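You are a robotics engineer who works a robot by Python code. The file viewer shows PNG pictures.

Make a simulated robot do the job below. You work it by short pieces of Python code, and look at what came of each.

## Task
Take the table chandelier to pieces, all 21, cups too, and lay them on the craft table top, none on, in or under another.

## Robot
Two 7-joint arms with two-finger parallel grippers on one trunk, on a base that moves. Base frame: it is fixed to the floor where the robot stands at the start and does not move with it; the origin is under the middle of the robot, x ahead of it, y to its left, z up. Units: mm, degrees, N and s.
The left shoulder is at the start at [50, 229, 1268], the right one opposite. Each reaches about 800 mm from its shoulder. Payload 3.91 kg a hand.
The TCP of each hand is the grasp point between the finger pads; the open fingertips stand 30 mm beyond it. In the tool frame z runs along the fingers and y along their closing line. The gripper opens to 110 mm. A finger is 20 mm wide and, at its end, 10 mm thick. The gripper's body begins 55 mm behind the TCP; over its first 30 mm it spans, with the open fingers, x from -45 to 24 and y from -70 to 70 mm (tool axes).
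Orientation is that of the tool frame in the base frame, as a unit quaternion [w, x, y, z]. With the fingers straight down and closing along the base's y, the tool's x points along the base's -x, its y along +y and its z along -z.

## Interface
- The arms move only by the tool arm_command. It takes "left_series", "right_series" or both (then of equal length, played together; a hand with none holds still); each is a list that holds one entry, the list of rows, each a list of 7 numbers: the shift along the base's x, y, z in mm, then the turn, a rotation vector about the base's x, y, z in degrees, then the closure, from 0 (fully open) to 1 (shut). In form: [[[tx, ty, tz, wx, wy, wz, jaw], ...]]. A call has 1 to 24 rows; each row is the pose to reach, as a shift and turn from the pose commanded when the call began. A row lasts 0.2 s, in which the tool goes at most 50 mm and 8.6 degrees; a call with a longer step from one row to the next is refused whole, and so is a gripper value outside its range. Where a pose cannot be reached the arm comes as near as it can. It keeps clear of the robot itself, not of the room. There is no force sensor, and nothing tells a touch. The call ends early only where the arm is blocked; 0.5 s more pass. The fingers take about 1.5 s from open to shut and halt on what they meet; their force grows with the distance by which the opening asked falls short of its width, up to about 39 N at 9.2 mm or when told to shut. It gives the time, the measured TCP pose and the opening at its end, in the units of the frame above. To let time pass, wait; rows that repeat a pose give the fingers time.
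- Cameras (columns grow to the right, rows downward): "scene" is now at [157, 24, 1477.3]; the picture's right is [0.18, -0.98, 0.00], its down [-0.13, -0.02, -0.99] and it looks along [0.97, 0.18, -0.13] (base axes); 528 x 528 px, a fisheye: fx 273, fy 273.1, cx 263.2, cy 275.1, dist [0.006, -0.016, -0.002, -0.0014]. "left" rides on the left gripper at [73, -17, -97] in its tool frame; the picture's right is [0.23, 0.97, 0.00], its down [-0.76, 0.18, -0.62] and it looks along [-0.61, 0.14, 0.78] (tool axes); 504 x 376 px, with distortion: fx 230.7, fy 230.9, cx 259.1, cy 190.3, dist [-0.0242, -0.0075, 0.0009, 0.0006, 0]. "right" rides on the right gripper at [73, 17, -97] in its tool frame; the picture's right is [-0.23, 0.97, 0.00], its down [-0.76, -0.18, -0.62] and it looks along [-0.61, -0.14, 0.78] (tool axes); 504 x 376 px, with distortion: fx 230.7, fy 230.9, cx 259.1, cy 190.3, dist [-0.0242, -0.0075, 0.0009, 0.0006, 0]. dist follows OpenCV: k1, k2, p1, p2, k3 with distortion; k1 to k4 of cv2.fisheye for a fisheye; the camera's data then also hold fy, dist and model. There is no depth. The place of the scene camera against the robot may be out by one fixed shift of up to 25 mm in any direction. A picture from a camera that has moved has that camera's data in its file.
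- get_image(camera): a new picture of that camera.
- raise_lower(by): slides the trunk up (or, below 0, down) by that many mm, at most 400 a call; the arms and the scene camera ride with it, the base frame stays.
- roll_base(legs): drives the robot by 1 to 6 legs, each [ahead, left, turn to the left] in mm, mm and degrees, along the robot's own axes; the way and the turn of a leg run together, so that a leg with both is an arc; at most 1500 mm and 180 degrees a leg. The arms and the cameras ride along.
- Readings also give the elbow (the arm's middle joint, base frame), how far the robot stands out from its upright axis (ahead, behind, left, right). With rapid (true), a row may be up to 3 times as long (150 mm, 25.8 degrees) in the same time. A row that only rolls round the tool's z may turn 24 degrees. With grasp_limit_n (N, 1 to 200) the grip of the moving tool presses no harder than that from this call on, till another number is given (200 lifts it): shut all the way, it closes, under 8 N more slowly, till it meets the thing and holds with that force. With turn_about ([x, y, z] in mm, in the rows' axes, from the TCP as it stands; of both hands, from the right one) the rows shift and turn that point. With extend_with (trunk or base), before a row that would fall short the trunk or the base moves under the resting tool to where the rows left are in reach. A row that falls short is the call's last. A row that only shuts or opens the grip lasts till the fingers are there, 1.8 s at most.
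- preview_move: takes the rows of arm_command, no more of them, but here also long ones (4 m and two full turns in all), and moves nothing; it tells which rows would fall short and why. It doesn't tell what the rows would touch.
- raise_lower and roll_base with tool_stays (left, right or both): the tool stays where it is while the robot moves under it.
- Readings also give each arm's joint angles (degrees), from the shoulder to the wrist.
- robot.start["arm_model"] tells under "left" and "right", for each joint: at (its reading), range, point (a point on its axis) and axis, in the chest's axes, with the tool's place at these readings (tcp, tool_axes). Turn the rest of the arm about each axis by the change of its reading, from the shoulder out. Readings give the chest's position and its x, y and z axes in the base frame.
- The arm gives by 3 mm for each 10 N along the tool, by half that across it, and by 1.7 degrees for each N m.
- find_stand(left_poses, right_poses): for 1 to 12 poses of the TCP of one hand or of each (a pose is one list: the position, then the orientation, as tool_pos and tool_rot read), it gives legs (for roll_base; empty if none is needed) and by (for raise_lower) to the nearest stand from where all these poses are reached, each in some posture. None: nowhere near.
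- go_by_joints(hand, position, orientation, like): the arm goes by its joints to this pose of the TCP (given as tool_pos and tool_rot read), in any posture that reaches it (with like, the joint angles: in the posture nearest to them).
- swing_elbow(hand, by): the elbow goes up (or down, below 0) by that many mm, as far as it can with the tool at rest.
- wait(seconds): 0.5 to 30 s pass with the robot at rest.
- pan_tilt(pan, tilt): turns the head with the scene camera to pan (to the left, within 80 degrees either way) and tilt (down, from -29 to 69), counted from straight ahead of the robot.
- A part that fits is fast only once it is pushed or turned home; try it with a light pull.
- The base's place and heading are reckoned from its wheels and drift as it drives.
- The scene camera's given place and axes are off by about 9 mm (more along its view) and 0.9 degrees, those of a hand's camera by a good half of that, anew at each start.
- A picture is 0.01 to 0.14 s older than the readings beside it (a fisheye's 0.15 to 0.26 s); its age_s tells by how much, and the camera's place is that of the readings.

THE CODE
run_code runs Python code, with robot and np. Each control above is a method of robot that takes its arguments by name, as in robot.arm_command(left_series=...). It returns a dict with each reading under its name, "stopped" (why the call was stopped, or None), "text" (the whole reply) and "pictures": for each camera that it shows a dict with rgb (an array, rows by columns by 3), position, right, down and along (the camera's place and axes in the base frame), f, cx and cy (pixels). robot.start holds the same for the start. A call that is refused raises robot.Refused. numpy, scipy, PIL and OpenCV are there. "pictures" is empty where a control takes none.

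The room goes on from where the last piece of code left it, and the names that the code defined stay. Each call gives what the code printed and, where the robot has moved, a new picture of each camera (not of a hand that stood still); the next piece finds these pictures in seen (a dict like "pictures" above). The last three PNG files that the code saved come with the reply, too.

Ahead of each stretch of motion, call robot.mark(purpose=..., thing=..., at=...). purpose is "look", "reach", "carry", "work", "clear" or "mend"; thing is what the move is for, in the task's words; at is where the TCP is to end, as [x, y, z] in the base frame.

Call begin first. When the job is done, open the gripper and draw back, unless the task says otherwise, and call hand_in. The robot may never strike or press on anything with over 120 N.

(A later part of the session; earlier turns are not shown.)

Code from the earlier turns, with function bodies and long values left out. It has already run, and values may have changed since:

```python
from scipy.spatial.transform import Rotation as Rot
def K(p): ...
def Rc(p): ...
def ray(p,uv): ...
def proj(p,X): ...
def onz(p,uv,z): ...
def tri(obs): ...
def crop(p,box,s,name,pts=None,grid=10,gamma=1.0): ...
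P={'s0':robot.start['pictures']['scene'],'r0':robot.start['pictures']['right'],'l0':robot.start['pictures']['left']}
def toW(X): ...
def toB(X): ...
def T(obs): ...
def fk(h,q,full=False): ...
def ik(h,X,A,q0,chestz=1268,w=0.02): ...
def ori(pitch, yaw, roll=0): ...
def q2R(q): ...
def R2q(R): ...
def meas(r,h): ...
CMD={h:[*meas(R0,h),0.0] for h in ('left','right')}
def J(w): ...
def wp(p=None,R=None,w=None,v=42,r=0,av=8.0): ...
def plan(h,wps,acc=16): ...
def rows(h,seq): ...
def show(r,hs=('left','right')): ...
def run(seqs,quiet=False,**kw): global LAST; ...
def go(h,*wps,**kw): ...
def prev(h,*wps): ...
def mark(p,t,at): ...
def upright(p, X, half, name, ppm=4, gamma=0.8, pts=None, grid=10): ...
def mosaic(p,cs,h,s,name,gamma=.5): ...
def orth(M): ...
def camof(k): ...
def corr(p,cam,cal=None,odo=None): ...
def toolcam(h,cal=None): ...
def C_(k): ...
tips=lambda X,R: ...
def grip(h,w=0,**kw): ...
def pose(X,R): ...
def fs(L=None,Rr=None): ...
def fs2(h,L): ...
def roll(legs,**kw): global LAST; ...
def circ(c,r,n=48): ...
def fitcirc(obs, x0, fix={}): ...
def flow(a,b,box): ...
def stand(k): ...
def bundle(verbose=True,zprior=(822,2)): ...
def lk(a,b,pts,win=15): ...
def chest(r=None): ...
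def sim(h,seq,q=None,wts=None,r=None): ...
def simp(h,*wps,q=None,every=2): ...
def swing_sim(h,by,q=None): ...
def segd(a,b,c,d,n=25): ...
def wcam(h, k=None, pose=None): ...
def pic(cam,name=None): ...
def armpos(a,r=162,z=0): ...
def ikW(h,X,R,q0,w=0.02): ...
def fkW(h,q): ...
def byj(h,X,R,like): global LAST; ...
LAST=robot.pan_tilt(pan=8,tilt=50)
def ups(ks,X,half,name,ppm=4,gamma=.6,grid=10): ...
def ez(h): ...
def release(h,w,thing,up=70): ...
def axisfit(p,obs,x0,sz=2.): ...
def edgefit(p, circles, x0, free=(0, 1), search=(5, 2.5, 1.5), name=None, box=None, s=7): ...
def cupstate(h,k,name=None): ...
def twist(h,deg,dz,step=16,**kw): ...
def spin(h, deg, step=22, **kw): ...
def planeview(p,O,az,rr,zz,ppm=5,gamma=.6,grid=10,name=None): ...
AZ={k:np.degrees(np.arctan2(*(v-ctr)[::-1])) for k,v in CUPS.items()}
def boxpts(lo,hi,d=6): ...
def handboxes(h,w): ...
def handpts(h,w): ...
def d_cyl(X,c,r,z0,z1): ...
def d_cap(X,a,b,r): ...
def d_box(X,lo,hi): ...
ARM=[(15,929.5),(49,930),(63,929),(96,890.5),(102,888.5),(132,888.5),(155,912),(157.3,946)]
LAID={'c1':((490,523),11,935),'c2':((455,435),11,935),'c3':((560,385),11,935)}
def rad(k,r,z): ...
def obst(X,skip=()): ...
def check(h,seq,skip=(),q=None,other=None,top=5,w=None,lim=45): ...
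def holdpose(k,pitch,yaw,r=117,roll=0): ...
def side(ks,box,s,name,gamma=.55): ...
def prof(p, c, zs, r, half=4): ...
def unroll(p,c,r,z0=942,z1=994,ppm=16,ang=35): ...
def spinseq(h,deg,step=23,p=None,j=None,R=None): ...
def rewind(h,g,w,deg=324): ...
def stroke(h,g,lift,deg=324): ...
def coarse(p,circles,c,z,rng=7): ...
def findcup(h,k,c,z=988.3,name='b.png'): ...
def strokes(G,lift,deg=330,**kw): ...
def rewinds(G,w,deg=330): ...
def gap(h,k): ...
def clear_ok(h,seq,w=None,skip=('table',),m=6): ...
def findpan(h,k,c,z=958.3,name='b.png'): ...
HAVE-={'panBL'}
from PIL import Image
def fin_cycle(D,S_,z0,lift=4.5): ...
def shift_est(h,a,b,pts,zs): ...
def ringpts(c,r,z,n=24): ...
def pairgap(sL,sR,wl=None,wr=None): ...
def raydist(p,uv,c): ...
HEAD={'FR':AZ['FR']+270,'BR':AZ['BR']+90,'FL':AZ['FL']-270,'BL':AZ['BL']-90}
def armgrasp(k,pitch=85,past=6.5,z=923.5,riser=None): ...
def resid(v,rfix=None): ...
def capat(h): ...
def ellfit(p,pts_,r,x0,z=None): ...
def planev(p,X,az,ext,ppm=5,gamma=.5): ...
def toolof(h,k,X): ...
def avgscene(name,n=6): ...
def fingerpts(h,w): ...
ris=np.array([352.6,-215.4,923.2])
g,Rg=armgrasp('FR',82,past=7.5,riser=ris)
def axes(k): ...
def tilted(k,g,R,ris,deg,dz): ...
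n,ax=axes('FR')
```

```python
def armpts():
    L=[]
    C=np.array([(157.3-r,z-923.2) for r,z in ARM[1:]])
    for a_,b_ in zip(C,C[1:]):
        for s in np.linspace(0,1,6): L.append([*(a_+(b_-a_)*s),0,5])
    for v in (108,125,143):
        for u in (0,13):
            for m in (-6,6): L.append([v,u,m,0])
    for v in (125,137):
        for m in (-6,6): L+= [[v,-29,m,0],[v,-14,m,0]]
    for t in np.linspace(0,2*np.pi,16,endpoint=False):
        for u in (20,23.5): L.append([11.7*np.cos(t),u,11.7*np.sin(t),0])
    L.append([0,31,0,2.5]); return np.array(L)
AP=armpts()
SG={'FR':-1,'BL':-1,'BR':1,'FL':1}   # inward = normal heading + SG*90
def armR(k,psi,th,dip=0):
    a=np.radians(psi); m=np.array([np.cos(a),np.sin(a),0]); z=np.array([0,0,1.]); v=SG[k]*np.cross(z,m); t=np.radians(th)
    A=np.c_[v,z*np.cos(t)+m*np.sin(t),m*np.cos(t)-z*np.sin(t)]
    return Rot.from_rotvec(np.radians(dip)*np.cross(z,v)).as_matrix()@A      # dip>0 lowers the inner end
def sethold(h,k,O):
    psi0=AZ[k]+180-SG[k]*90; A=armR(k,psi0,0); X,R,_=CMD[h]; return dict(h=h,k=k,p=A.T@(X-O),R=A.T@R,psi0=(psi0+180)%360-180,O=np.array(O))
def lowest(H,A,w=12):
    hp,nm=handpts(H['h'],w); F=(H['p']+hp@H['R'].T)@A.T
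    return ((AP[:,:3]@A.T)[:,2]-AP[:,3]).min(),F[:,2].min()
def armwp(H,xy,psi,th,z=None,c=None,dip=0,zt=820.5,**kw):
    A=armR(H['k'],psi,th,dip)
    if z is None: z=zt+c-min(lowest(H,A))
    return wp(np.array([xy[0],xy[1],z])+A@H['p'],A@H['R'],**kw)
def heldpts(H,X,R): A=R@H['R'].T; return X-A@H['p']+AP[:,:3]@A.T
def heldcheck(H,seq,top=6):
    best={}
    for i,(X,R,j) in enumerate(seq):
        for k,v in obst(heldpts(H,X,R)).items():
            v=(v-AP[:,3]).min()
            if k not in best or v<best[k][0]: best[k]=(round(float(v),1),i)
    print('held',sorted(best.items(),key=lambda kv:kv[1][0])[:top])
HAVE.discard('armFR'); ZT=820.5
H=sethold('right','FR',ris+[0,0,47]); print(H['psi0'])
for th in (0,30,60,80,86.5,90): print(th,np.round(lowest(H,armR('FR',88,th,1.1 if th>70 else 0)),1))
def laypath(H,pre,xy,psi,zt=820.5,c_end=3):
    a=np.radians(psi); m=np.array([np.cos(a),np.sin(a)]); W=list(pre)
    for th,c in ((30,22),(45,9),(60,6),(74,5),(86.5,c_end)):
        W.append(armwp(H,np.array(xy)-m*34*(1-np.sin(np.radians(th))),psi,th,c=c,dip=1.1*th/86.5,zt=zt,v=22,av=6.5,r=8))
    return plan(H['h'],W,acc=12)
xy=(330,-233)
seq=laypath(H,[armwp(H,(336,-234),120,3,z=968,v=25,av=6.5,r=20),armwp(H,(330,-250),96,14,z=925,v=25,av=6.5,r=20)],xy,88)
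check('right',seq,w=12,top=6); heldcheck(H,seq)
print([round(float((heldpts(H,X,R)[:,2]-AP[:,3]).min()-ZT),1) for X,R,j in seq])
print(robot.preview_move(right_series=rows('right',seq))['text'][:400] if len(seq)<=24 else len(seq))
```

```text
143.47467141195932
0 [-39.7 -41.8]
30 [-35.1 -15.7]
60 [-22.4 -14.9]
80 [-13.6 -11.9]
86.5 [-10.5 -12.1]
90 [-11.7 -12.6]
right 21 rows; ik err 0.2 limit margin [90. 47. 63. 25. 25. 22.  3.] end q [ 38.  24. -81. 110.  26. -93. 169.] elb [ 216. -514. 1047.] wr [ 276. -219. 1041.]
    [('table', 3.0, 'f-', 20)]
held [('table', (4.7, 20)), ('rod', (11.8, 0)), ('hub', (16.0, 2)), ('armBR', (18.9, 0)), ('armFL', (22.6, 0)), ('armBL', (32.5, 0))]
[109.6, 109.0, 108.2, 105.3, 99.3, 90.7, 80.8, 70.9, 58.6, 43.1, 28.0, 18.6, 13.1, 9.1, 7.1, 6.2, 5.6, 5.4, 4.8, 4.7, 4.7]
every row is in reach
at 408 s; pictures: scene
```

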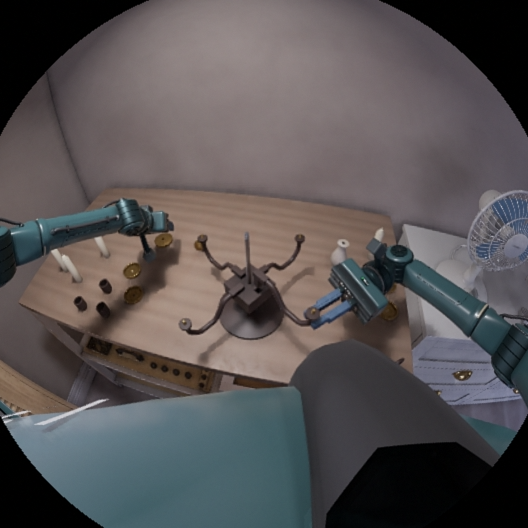

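```python
def laypath(H,pre,xy,psi,zt=820.5,c_end=3.5,th_end=83.5):
    a=np.radians(psi); m=np.array([np.cos(a),np.sin(a)]); W=list(pre)
    for th,c in ((30,22),(45,9),(60,6),(73,5),(th_end,c_end)):
        W.append(armwp(H,np.array(xy)-m*34*(1-np.sin(np.radians(th))),psi,th,c=c,dip=0.8*th/th_end,zt=zt,v=22,av=6.5,r=8))
    return plan(H['h'],W,acc=12)
xy=(330,-236)
seq=laypath(H,[armwp(H,(336,-234),123,3,z=968,v=25,av=6.5,r=20),armwp(H,(331,-252),102,14,z=925,v=25,av=6.5,r=20)],xy,95)
check('right',seq,w=12,top=6); heldcheck(H,seq)
mark('carry','near right arm of the chandelier',seq[-1][0])
run({'right':seq})
pic('right','r129'); avgscene('s129')
side(['r128','r129'],(200,50,504,230),2.4,'a.png',gamma=.5)
```

```text
right 19 rows; ik err 0.2 limit margin [92. 52. 55. 27. 25. 30.  2.] end q [ 48.  29. -92. 112.  32. -83. 170.] elb [ 241. -536. 1083.] wr [ 274. -240. 1041.]
    [('table', 3.5, 'f-', 18), ('finial_', 42.2, 'body', 9)]
held [('table', (4.1, 18)), ('rod', (12.5, 0)), ('hub', (15.8, 2)), ('armBR', (19.5, 0)), ('armFL', (23.3, 0)), ('armBL', (33.1, 0))]
right W [ 324.3 -235.7  857.8] err [0.2 0.9 0.3] rot err [ 0.2 -0.2  0. ] w 11.7 q [ 31.  27. -74. 112.  23. -90. 156.] elb [ 186. -526. 1030.]
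t 412.2 chest 1273.8 stopped None
at 412 s; pictures: scene, right, a.png
```

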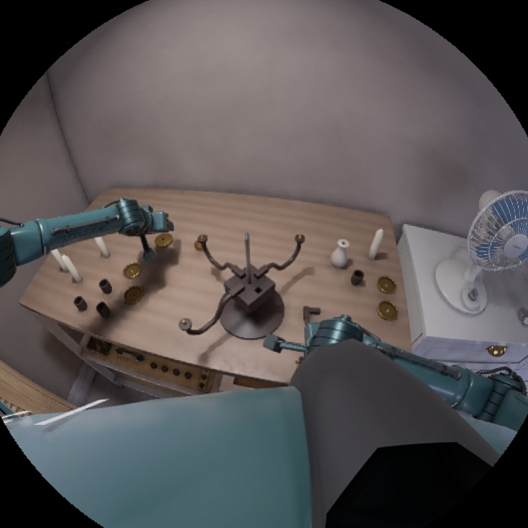

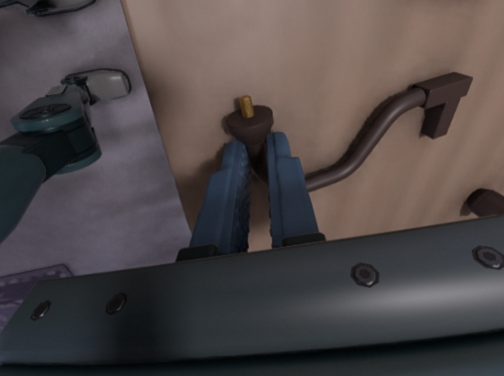

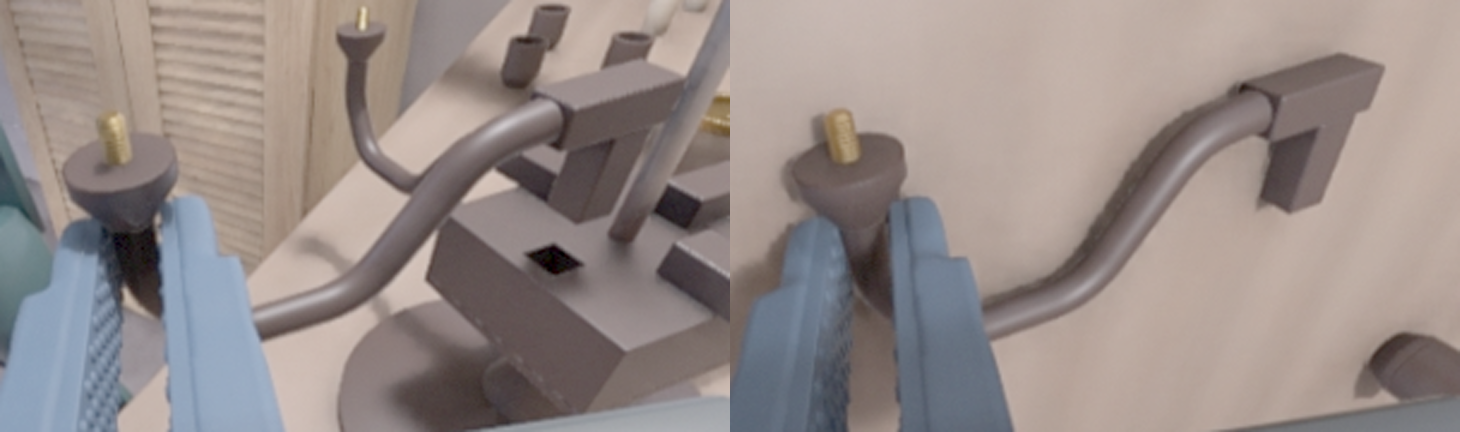

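```python
def setdown(H,thing,dz=3.2,up=60):
    h=H['h']; X,R,_=CMD[h]; X=X-[0,0,dz]
    run({h:[[X,R,1.0]]},quiet=True); print('touch',ez(h))
    Q=heldpts(H,X,R); back=X-R[:,2]*up
    mark('clear',thing,back)
    run({h:[[X+[0,0,.8],R,J(24)]]+plan_from(h,[X+[0,0,.8],R,J(24)],[wp(back,v=25,w=36)])})
    for i in range(0,len(Q),3): LAID[f"arm{H['k']}_{i}"]=((float(Q[i,0]),float(Q[i,1])),7,845 if i>=len(Q)-34 else 836)
    return Q
def plan_from(h,st,W,**kw):
    sav=CMD[h]; CMD[h]=st
    try: return plan(h,W,**kw)
    finally: CMD[h]=sav
X,R,_=CMD['right']; X=X-[0,0,3.2]
run({'right':[[X,R,1.0]]},quiet=True); print('touch',ez('right'))
QFR=heldpts(H,X,R); back=X-R[:,2]*60
mark('clear','near right arm of the chandelier',back)
run({'right':[[X,R,J(24)]]},quiet=True)
go('right',wp(back,v=25,w=36))
for i in range(0,len(QFR),3): LAID[f"aFR_{i}"]=((float(QFR[i,0]),float(QFR[i,1])),7,845 if i>=len(QFR)-34 else 836)
pic('right','r130'); avgscene('s130')
```

```text
touch 0.9301409657042541
right W [ 306.9 -237.2  910.7] err [-1.5  0.4 -1.5] rot err [ 0.   0.2 -0. ] w 36.4 q [  33.   27.  -71.  122.   26. -100.  159.] elb [ 194. -529. 1037.]
t 414.6 chest 1273.4 stopped None
at 415 s; pictures: scene, right
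```

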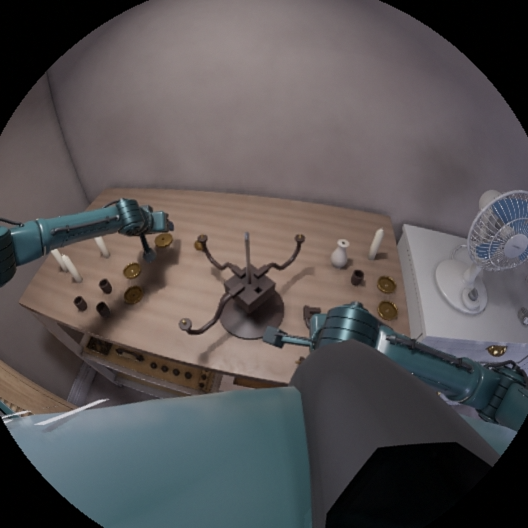

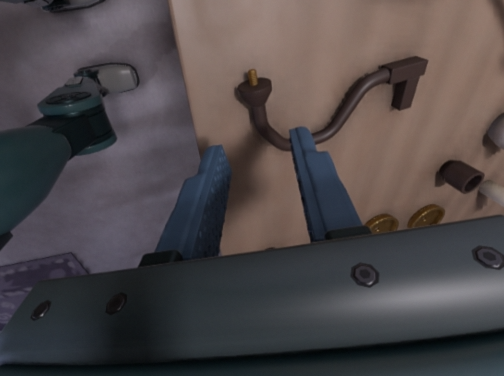

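```python
def grasp2(k,ris,pitch=82,past=7.5,roll=4.8):
    g,R=armgrasp(k,pitch,past=past,riser=ris); return tilted(k,g,R,np.array(ris,float),roll,0)
RIS={'BR':np.array([571.8,-184.6,923.3]),'FL':np.array([321.5,4.5,923.3]),'BL':np.array([541.5,36.3,923.3])}
HEAD['BR']=AZ['BR']+90
gR,RR=grasp2('BR',RIS['BR']); gL,RL=grasp2('FL',RIS['FL'])
sR=plan('right',[wp([390,-262,965],ori(38,68,180),r=50),wp(gR-RR[:,2]*75+[0,0,5],RR,r=20),wp(gR-RR[:,2]*45,RR,w=36,v=30)])
o=sim('right',sR+plan_from('right',sR[-1],[wp(gR,RR)]))
print(np.array([a[0] for a in o]).round()[::2])
sL=plan('left',[wp([520,195,1000],ori(12,20),r=50),wp([410,130,995],ori(42,-112,180),r=40),wp(gL-RL[:,2]*45,RL,w=36)])
check('right',sR,other=sL[-1],top=6); check('left',sL,other=sR[-1],top=6)
n_=max(len(sR),len(sL))
print(robot.preview_move(left_series=rows('left',sL+[sL[-1]]*(n_-len(sL))),right_series=rows('right',sR+[sR[-1]]*(n_-len(sR))))['text'][:600])
```

```text
[[ 32.  29. -68. 122.  29. -97. 159.]
 [ 30.  33. -58. 122.  39. -87. 161.]
 [ 26.  37. -48. 120.  49. -76. 161.]
 [ 22.  38. -40. 115.  58. -65. 159.]
 [ 17.  36. -35. 107.  65. -48. 149.]
 [ 14.  30. -31.  96.  83. -34. 129.]
 [ 14.  19. -24.  82. 101. -33. 104.]
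 [ 18.  15. -26.  76. 101. -33. 102.]
 [ 22.  10. -26.  69. 101. -33.  99.]]
right 14 rows; ik err 0.1 limit margin [79. 39. 79. 21. 63. 18. 11.] end q [ 16.  16. -25.  78. 101. -33. 102.] elb [ 135. -484.  991.] wr [ 419. -388.  959.]
    [('cupBR_', 31.7, 'body', 13), ('armBR', 34.1, 'f-', 13), ('aFR_72', 39.8, 'f-', 0), ('finial_', 40.1, 'forearm', 13), ('aFR_75', 40.6, 'f-', 0), ('aFR_69', 41.6, 'f-', 0)]
left 20 rows; ik err 0.0 limit margin [89. 73. 50. 59.  6. 25. 96.] end q [ 46.  53. -84.  66. 158. -90.  48.] elb [ 181.  290. 1136.] wr [415. 243. 953.]
    [('armFL', 32.8, 'f-', 19), ('cupBL_', 39.5, 'wrist', 19)]
every row is in reach
at 415 s; pictures: scene
```

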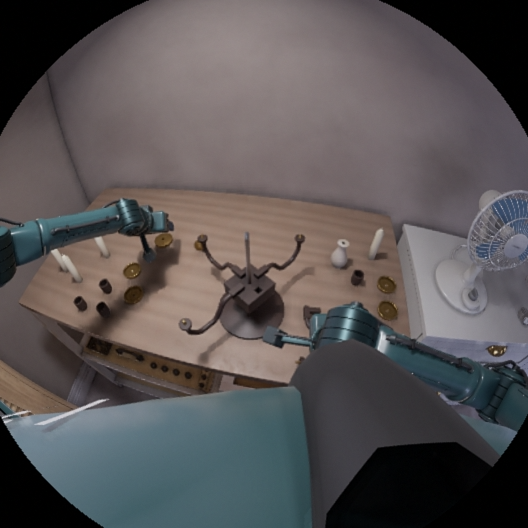

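```python
clear_ok('right',sR,m=12); clear_ok('left',sL,m=12)
mark('reach','far right arm of the chandelier',gR)
run({'left':sL,'right':sR})
pic('right','r131'); pic('left','l131'); avgscene('s131')
def riserview(h,k,ris,name=None,s=8,half=45):
    p=wcam(h,k); c=ris[:2]; z=ris[2]+23.3
    pts_=np.vstack([proj(p,ringpts(c,11.75,z,36)),proj(p,ringpts(c,5,z-13,12))]); u,v=proj(p,toB([*c,z-10])).astype(int)
    crop(P[k],(u-half,v-half,u+half,v+half),s,name,pts=pts_,gamma=.5,grid=5)
riserview('right','r131',RIS['BR'],'a.png',s=10,half=40); riserview('left','l131',RIS['FL'],'b.png',s=10,half=40)
```

```text
left W [346.   65.7 931.1] err [ 0.  -1.2 -0.1] rot err [0.1 0.2 0.2] w 36.1 q [ 43.  53. -77.  67. 155. -91.  51.] elb [ 175.  290. 1130.]
right W [ 531.6 -237.8  933.9] err [-0.   0.2  1.2] rot err [-0.1  0.2  0.3] w 36.4 q [ 15.  14. -21.  79.  96. -36. 104.] elb [ 131. -472.  989.]
t 419.0 chest 1273.7 stopped None
at 419 s; pictures: scene, right, left, a.png, b.png
```

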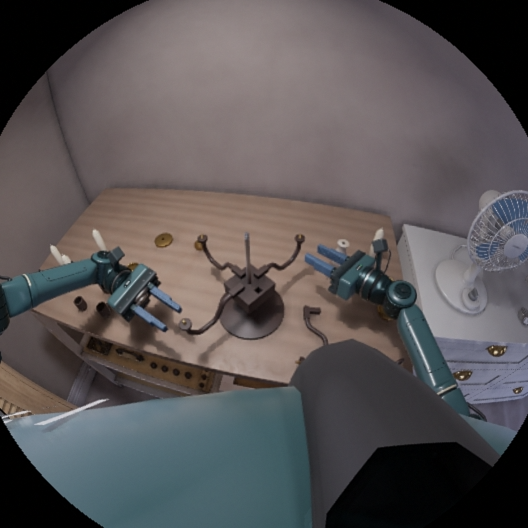

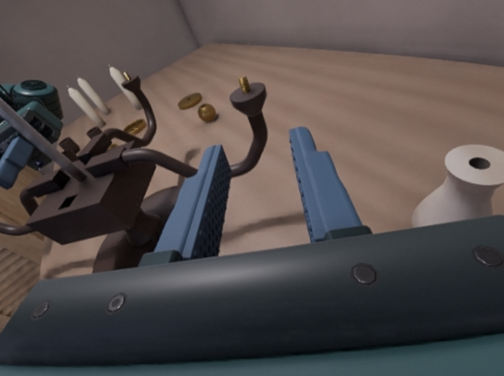

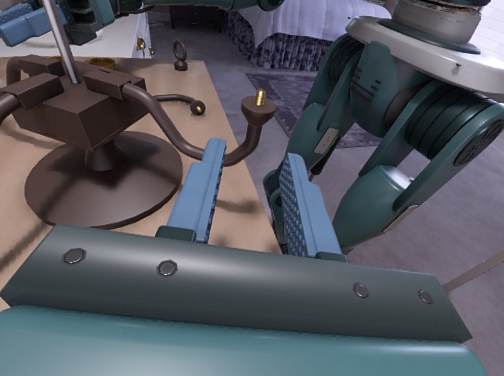

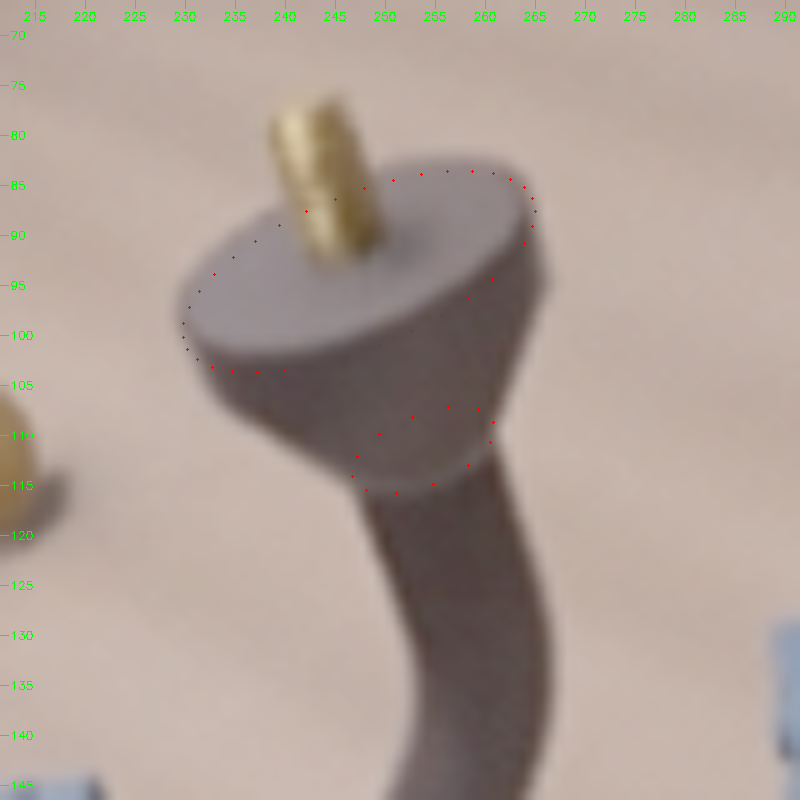

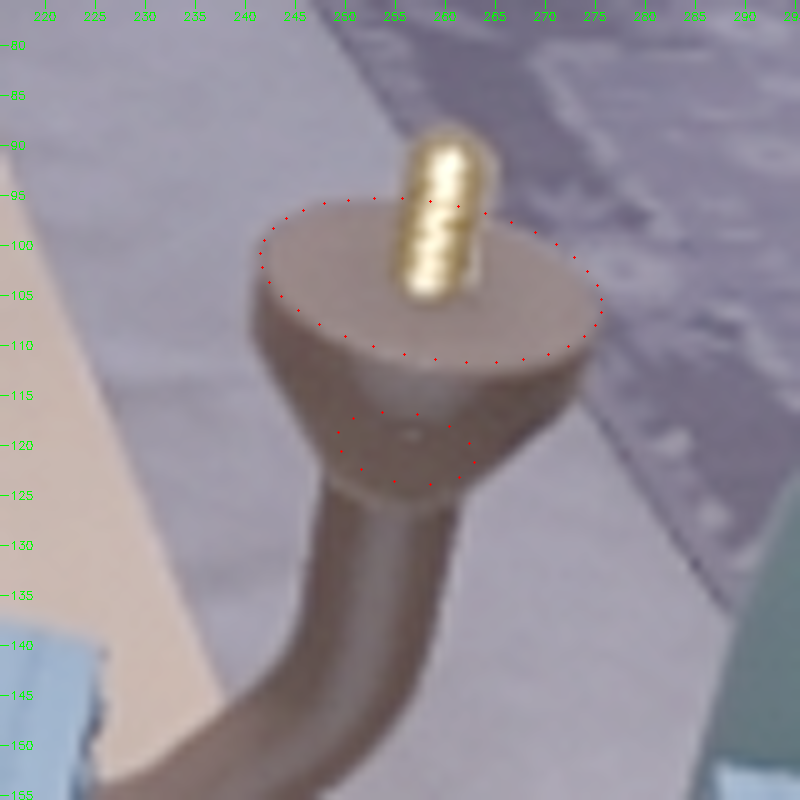

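```python
RIS['BR']=np.array([572.2,-183.8,923.7]); gR,RR=grasp2('BR',RIS['BR'])
mark('reach','far right arm of the chandelier',gR)
go('right',wp(gR,RR,v=20,w=28))
pic('right','r132'); avgscene('s132')
riserview('right','r132',RIS['BR'],'a.png',s=9,half=45)
S=C_('s132'); fp=fingerpts('right',31.5); u,v=proj(S,toB(RIS['BR'])).astype(int)
crop(P['s132'],(u-18,v-22,u+26,v+22),20,'b.png',pts=np.vstack([proj(S,toB(fp)),proj(S,ringpts(RIS['BR'][:2],11.75,947,16))]),gamma=.6,grid=5)
```

```text
right W [ 557.  -200.   925.6] err [-1.8  1.6 -1.2] rot err [-0.1  0.1  0.3] w 28.7 q [ 21.   8. -22.  70.  96. -35. 100.] elb [ 160. -438.  990.]
t 420.4 chest 1273.7 stopped None
at 420 s; pictures: scene, right, a.png, b.png
```

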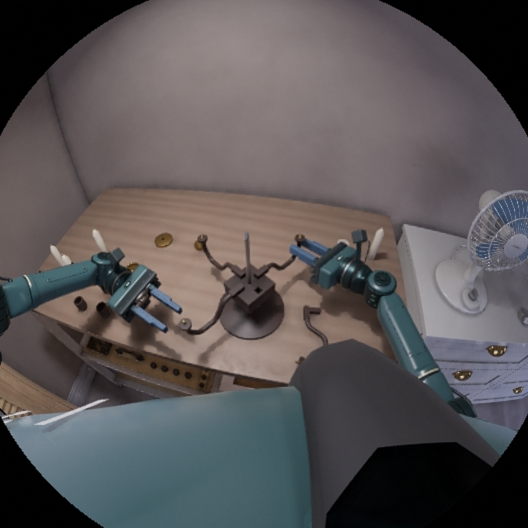

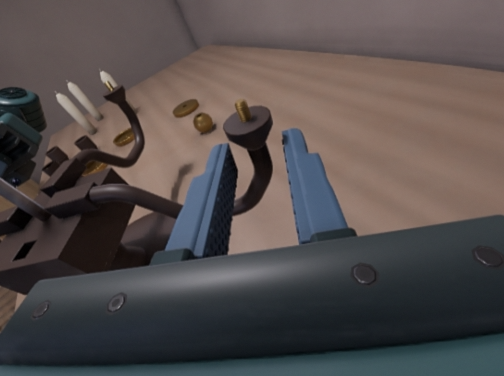

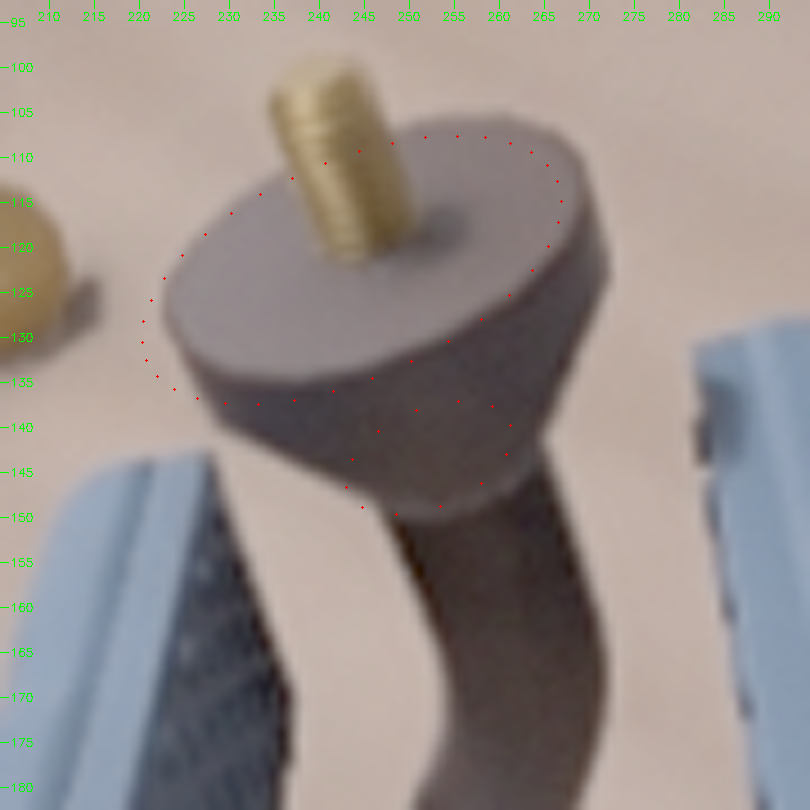

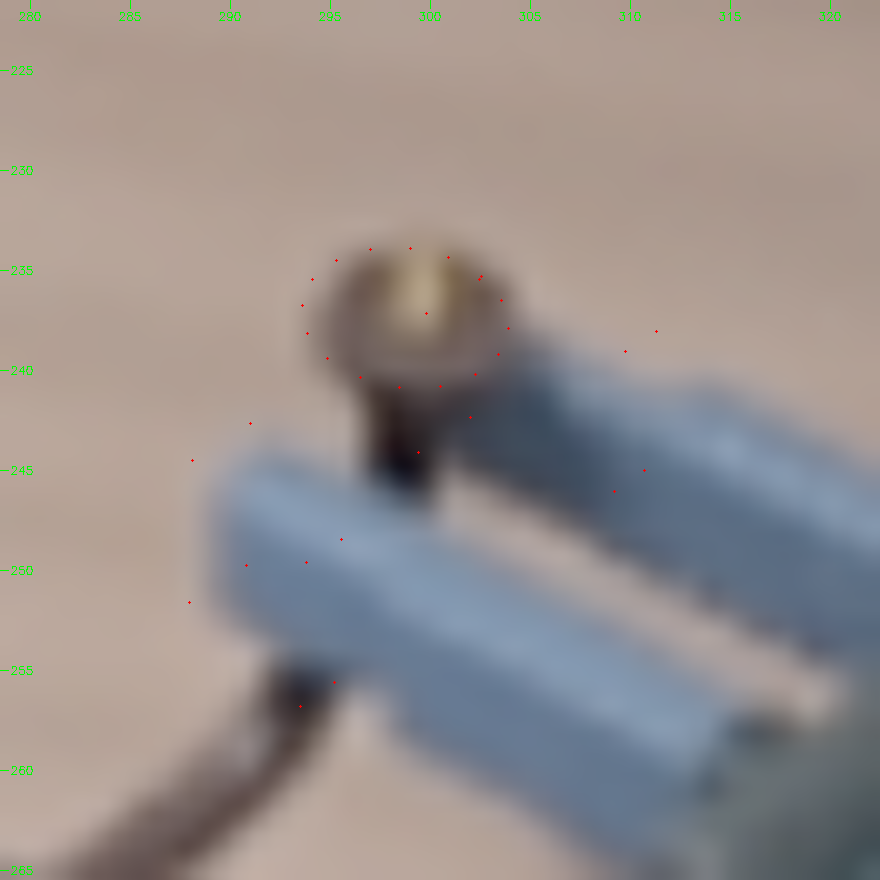

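```python
d=RR[:,1]*1.1+RR[:,2]*.8+np.array([0,0,.5]); RIS['BR']=RIS['BR']+d; gR=gR+d
run({'right':[[gR,RR,1.0]]})
pic('right','r133')
if 6<LAST['right_width']<14:
    mark('carry','far right arm of the chandelier',[505,-335,855])
    go('right',wp(*tilted('BR',gR,RR,RIS['BR'],.4,12),v=8))
pic('right','r134'); pic('left','l134')
side(['r133','r134'],(0,90,300,290),2.4,'a.png',gamma=.5)
```

```text
right W [ 557.5 -199.9  925.9] err [-2.6  1.7 -1.2] rot err [0.2 0.2 0.2] w 12.1 q [ 21.   8. -22.  69.  96. -36. 100.] elb [ 160. -437.  993.]
t 421.0 chest 1273.7 stopped None
right W [ 557.4 -201.5  937.4] err [-2.8  0.1 -1.7] rot err [-0.7 -0.4  0.2] w 11.7 q [ 21.   9. -24.  72.  94. -35. 104.] elb [ 162. -447.  995.]
t 421.7 chest 1273.6 stopped None
at 422 s; pictures: scene, right, a.png
```

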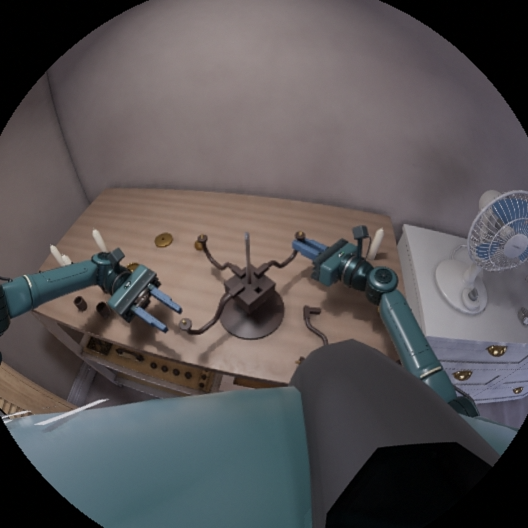

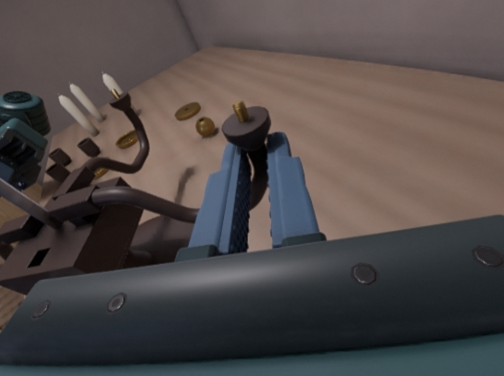

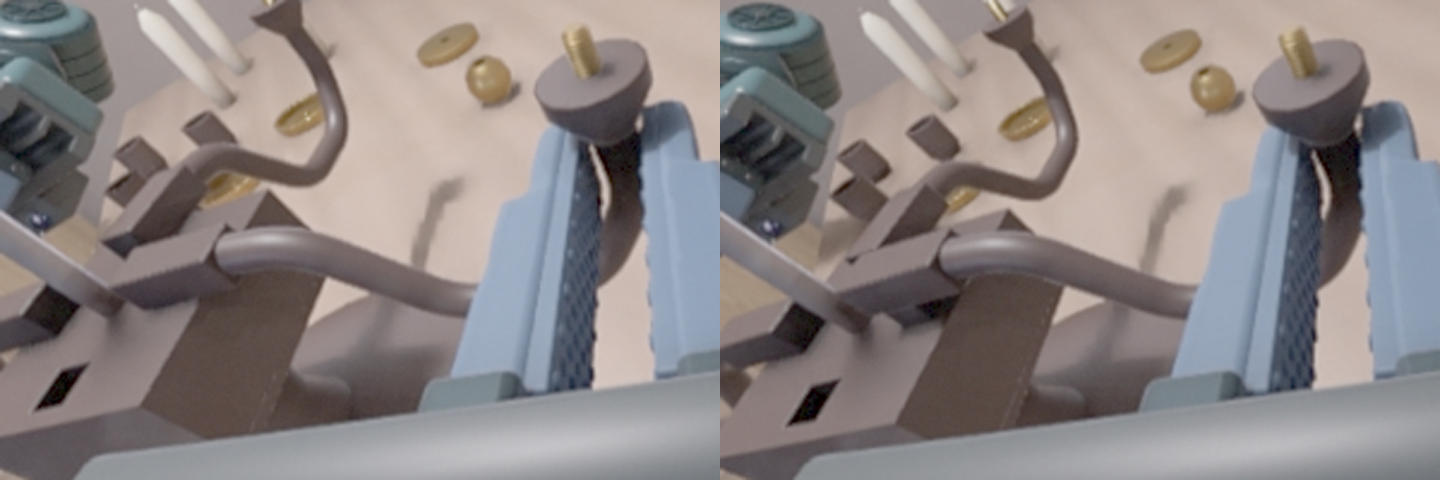

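```python
go('right',wp(*tilted('BR',gR,RR,RIS['BR'],.7,47),v=12))
pic('right','r135'); avgscene('s135')
Image.fromarray(planev(wcam('right','r135'),RIS['BR'],AZ['BR'],(-165,25,915,1015),ppm=7)).save('b.png')
HAVE.discard('armBR'); H=sethold('right','BR',RIS['BR']+[0,0,47]); print(H['psi0'])
for th in (30,80,83.5,86.5): print(th,np.round(lowest(H,armR('BR',82,th,.8)),1))
xy=(508,-338)
seq=laypath(H,[armwp(H,(560,-240),62,3,z=968,v=28,av=6.5,r=30),armwp(H,(512,-345),80,16,z=925,v=28,av=6.5,r=25)],xy,82,zt=820)
check('right',seq,w=12,top=6); heldcheck(H,seq)
print(robot.preview_move(right_series=rows('right',seq))['text'][:400] if len(seq)<=24 else len(seq))
```

```text
right W [ 560.2 -203.1  973.9] err [ 0.1 -1.4 -0.2] rot err [-0.2  0.  -0.2] w 11.7 q [ 22.  13. -27.  79.  89. -32. 116.] elb [ 168. -465. 1000.]
t 422.6 chest 1273.8 stopped None
52.39099529050691
30 [-35.8 -13.6]
80 [-12.9  -7.9]
83.5 [-11.2  -7.8]
86.5 [-10.5  -8.4]
right 18 rows; ik err 0.2 limit margin [89. 37. 86. 62. 60. 30. 31.] end q [ 49.  21. -61.  67.  50. -85. 141.] elb [ 263. -501. 1089.] wr [ 509. -333. 1047.]
    [('table', 6.4, 'f-', 17), ('cupBR_', 19.6, 'f+m', 14), ('vase_', 29.8, 'body', 17)]
held [('table', (3.0, 17)), ('rod', (15.7, 0)), ('hub', (17.0, 1)), ('panBR_', (23.5, 15)), ('armBL', (29.4, 0)), ('aFR_21', (30.6, 17))]
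every row is in reach
at 423 s; pictures: scene, right, b.png
```

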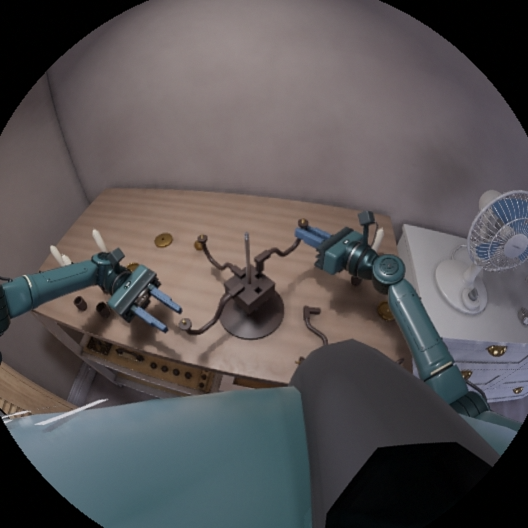

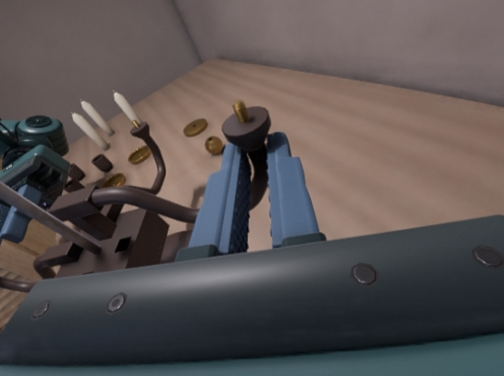

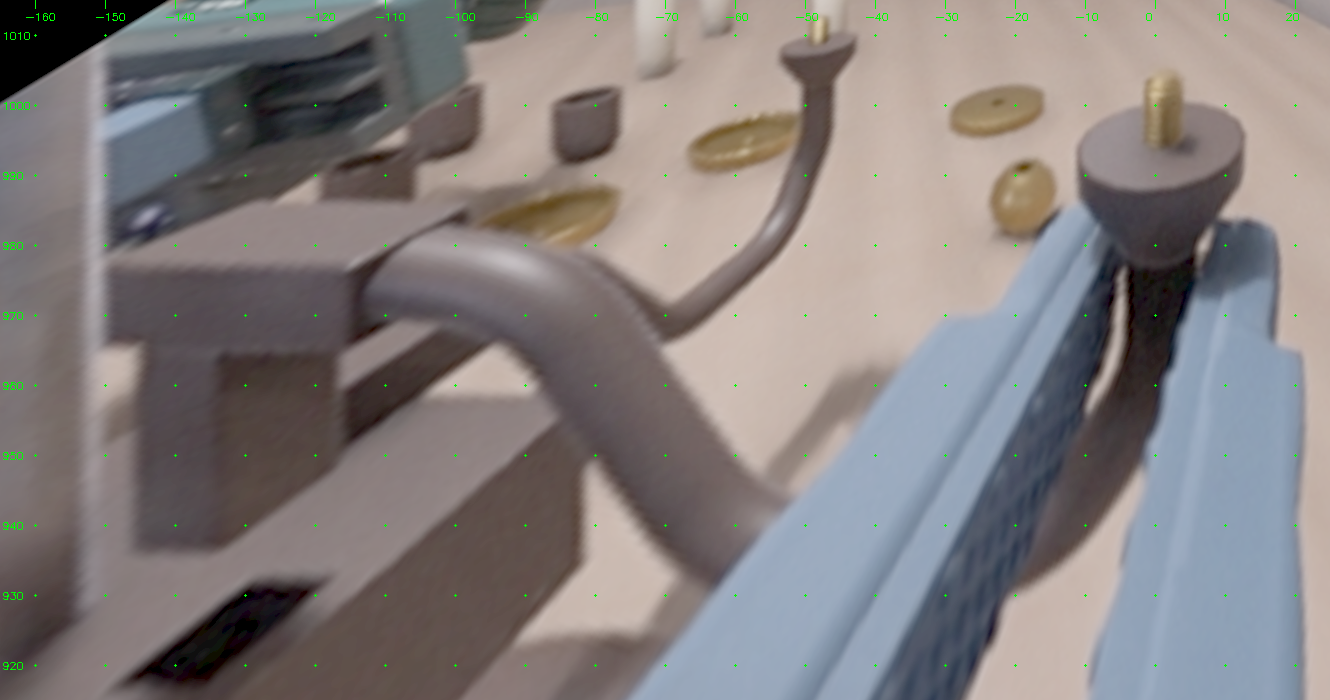

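```python
mark('carry','far right arm of the chandelier',seq[-1][0]-[0,0,4])
run({'right':seq})
pic('right','r136')
assert LAST['right_width']>6
X,R,_=CMD['right']; X=X-[0,0,4.2]
run({'right':[[X,R,1.0]]},quiet=True); print('touch',ez('right'))
pic('right','r137'); avgscene('s137')
side(['r135','r136','r137'],(0,90,300,290),1.6,'a.png',gamma=.5)
```

```text
right W [ 508.1 -337.2  856.7] err [ 0.   0.4 -0.4] rot err [-0.1  0.3  0.1] w 11.6 q [ 49.  21. -61.  66.  50. -86. 141.] elb [ 262. -499. 1089.]
t 426.7 chest 1274.8 stopped None
touch 0.45110203929300496
at 427 s; pictures: scene, right, a.png
```

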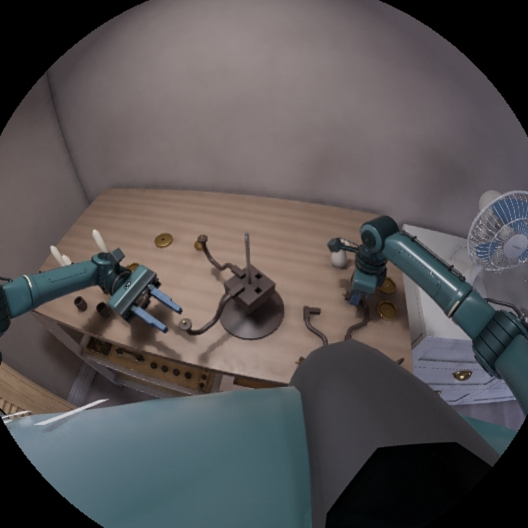

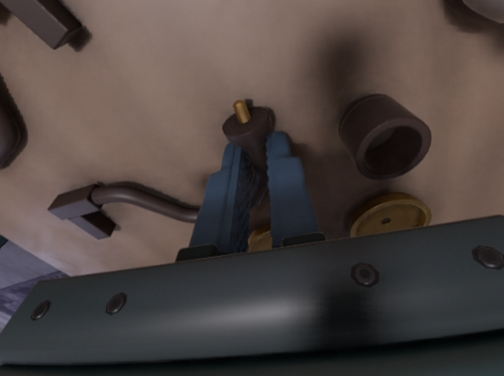

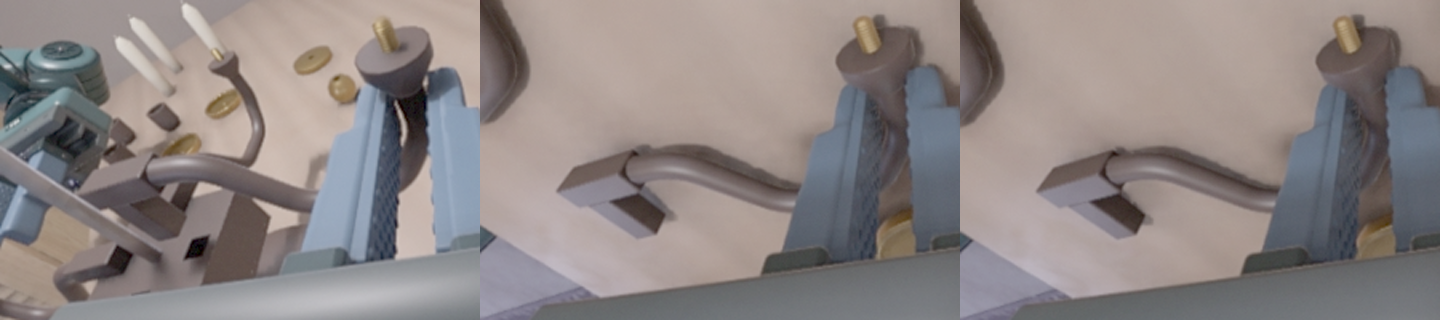

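```python
QBR=heldpts(H,X,R); back=np.array([492.,-338,975])
mark('clear','far right arm of the chandelier',back)
run({'right':[[X,R,J(26)]]},quiet=True)
go('right',wp(X+[0,0,45],v=25,r=20),wp(back,w=50))
for i in range(0,len(QBR),3): LAID[f"aBR_{i}"]=((float(QBR[i,0]),float(QBR[i,1])),7,845 if i>=len(QBR)-34 else 836)
pic('right','r138')
gL,RL=grasp2('FL',RIS['FL'])
mark('reach','near left arm of the chandelier',gL)
go('left',wp(gL,RL,v=20,w=28))
pic('left','l139'); avgscene('s139')
riserview('left','l139',RIS['FL'],'a.png',s=9,half=45)
S=C_('s139'); fp=fingerpts('left',31.5); u,v=proj(S,toB(RIS['FL'])).astype(int)
crop(P['s139'],(u-26,v-22,u+18,v+22),20,'b.png',pts=np.vstack([proj(S,toB(fp)),proj(S,ringpts(RIS['FL'][:2],11.75,946.6,16))]),gamma=.6,grid=5)
```

```text
right W [ 492.8 -340.5  976.9] err [ 0.8 -2.5  1.9] rot err [ 0.1 -0.2  0.1] w 49.7 q [  55.   28.  -56.   85.   56. -102.  148.] elb [ 270. -532. 1122.]
t 429.3 chest 1274.5 stopped None
left W [327.9  24.2 926.3] err [-1.7 -1.1  0.4] rot err [-0.1  0.2  0.1] w 28.3 q [ 33.  51. -65.  75. 147. -85.  56.] elb [ 151.  284. 1108.]
t 430.6 chest 1274.5 stopped None
at 431 s; pictures: scene, right, left, a.png, b.png
```

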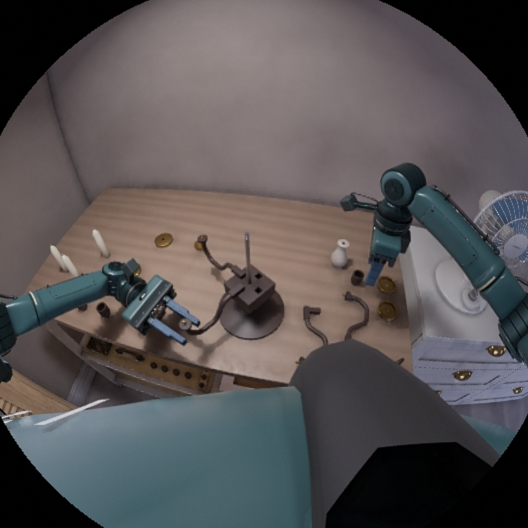

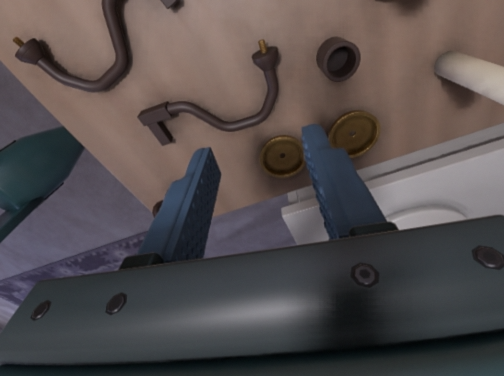

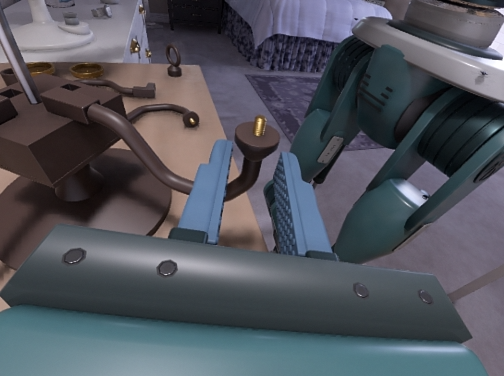

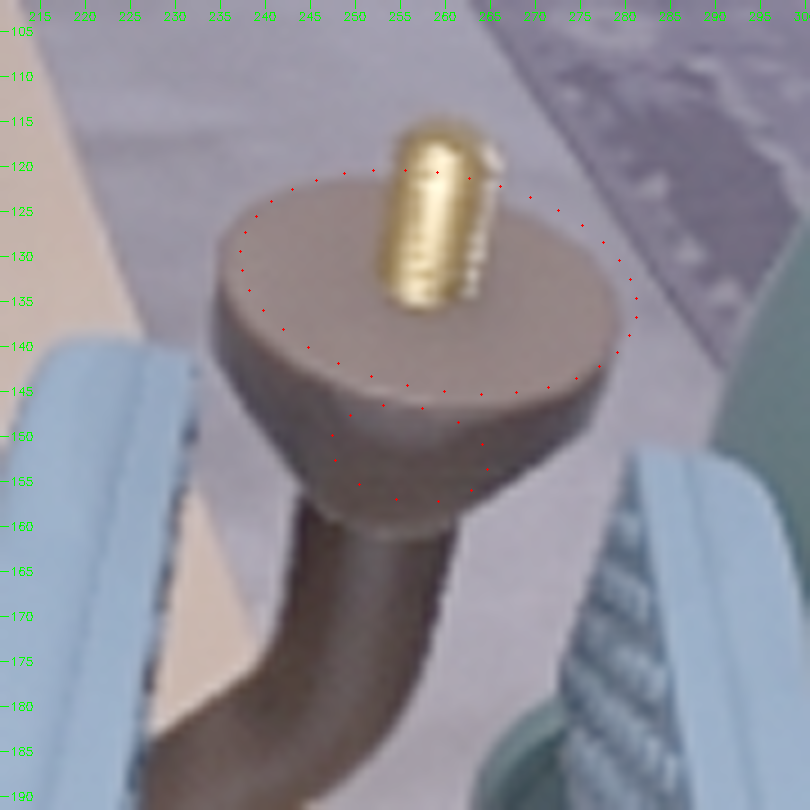

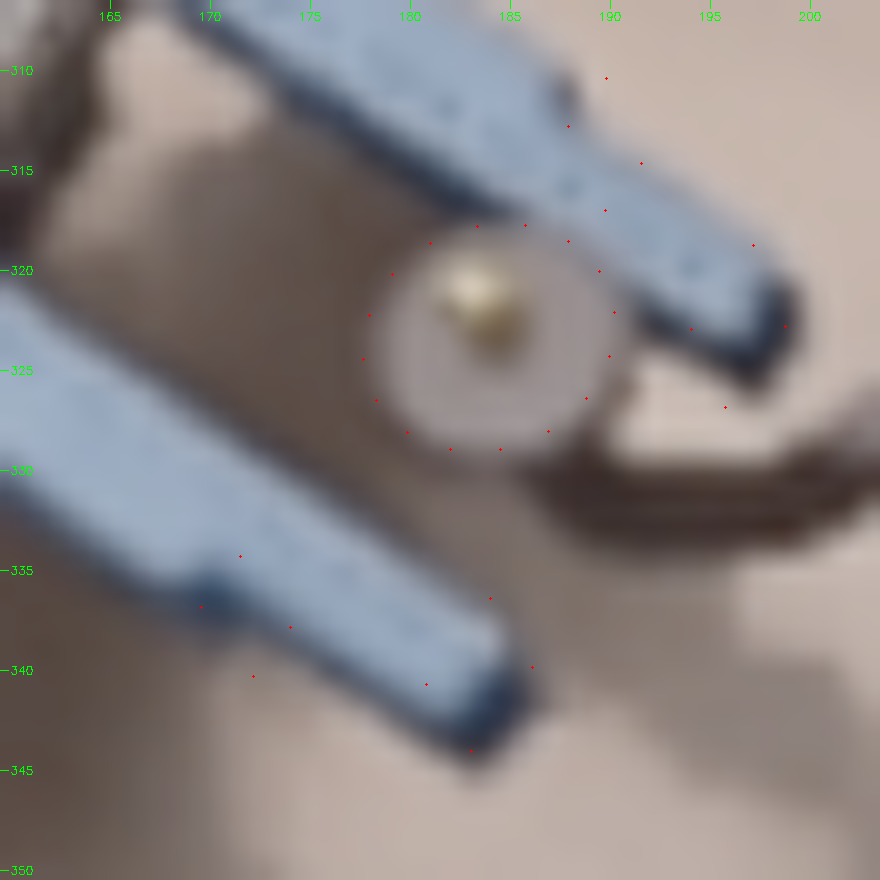

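```python
d=-RL[:,1]*1.1-RL[:,2]*.8; RIS['FL']=RIS['FL']+d; gL=gL+d
run({'left':[[gL,RL,1.0]]})
pic('left','l140')
if 6<LAST['left_width']<14:
    mark('carry','near left arm of the chandelier',[345,60,855])
    go('left',wp(*tilted('FL',gL,RL,RIS['FL'],.4,12),v=8))
pic('left','l141')
side(['l140','l141'],(0,40,300,240),2.4,'a.png',gamma=.5)
```

```text
left W [330.4  24.7 926.1] err [-0.6 -0.9 -0. ] rot err [-0.1  0.   0.3] w 12.3 q [ 33.  51. -65.  74. 147. -85.  56.] elb [ 155.  282. 1104.]
t 431.1 chest 1274.6 stopped None
left W [331.   24.1 937.4] err [ 0.1 -1.5 -0.7] rot err [0.6 0.9 0.3] w 11.7 q [ 34.  53. -65.  77. 147. -84.  58.] elb [ 153.  289. 1111.]
t 431.9 chest 1274.5 stopped None
at 432 s; pictures: scene, left, a.png
```

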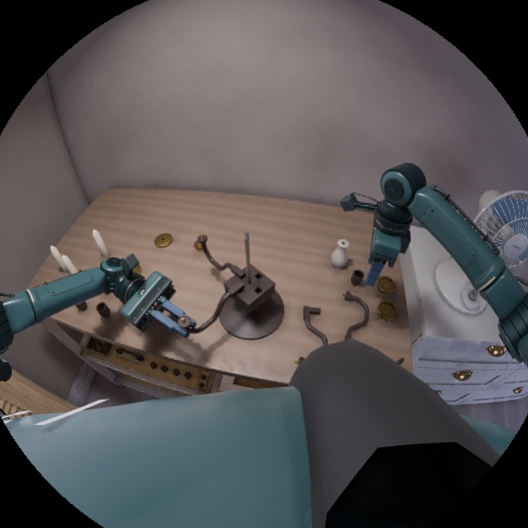

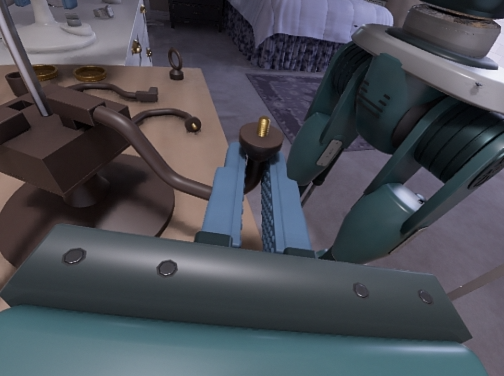

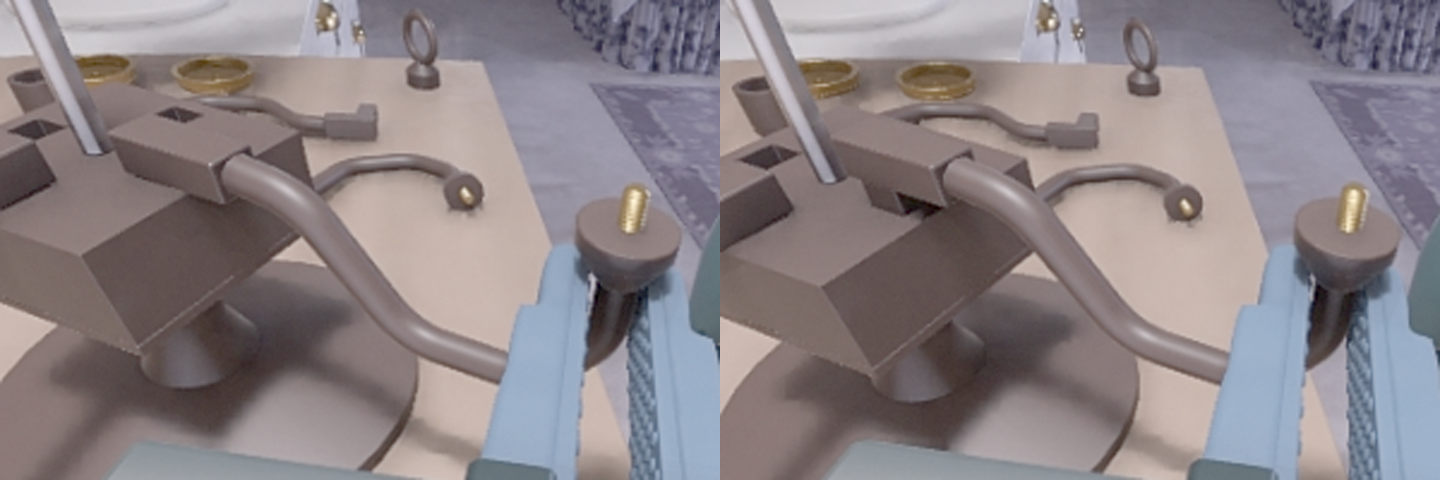

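```python
go('left',wp(*tilted('FL',gL,RL,RIS['FL'],.9,22),v=12),wp(*tilted('FL',gL,RL,RIS['FL'],.7,47),v=12))
pic('left','l142'); avgscene('s142')
Image.fromarray(planev(wcam('left','l142'),RIS['FL'],AZ['FL'],(-165,25,915,1015),ppm=7)).save('b.png')
HAVE.discard('armFL'); H=sethold('left','FL',RIS['FL']+[0,0,47]); print(H['psi0'])
xy=(347,55); psi=-62
seq=laypath(H,[armwp(H,(314,36),-108,3,z=968,v=28,av=7,r=20),armwp(H,(332,72),-74,14,z=930,v=28,av=7,r=25)],xy,psi,zt=821)
check('left',seq,w=12,top=6); heldcheck(H,seq)
print(robot.preview_move(left_series=rows('left',seq))['text'][:400] if len(seq)<=24 else len(seq))
QFL=heldpts(H,*seq[-1][:2]); print(QFL.min(0),QFL.max(0))
```

```text
left W [330.6  24.6 974. ] err [-0.4 -1.1  1. ] rot err [ 0.2  0.5 -0. ] w 11.8 q [ 35.  56. -63.  83. 149. -84.  62.] elb [ 150.  300. 1123.]
t 432.9 chest 1274.5 stopped None
-127.3815347926095
left 21 rows; ik err 233.7 limit margin [ 39.  54.   0.   7.   0.  34. 103.] end q [ 106.   31. -147.  137.  164.   59.   62.] elb [ 300.  201. 1332.] wr [ 237.   -6. 1124.]
    [('table', 4.0, 'f+', 20), ('hub', 35.3, 'cam', 20)]
held [('table', (4.6, 20)), ('rod', (11.0, 0)), ('hub', (16.9, 1)), ('armBL', (17.8, 0)), ('panBL_', (44.9, 13)), ('foot', (62.8, 20))]
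every row is in reach
[343.7  28.  825.1] [479.5 145.6 850.5]
at 433 s; pictures: scene, left, b.png
```

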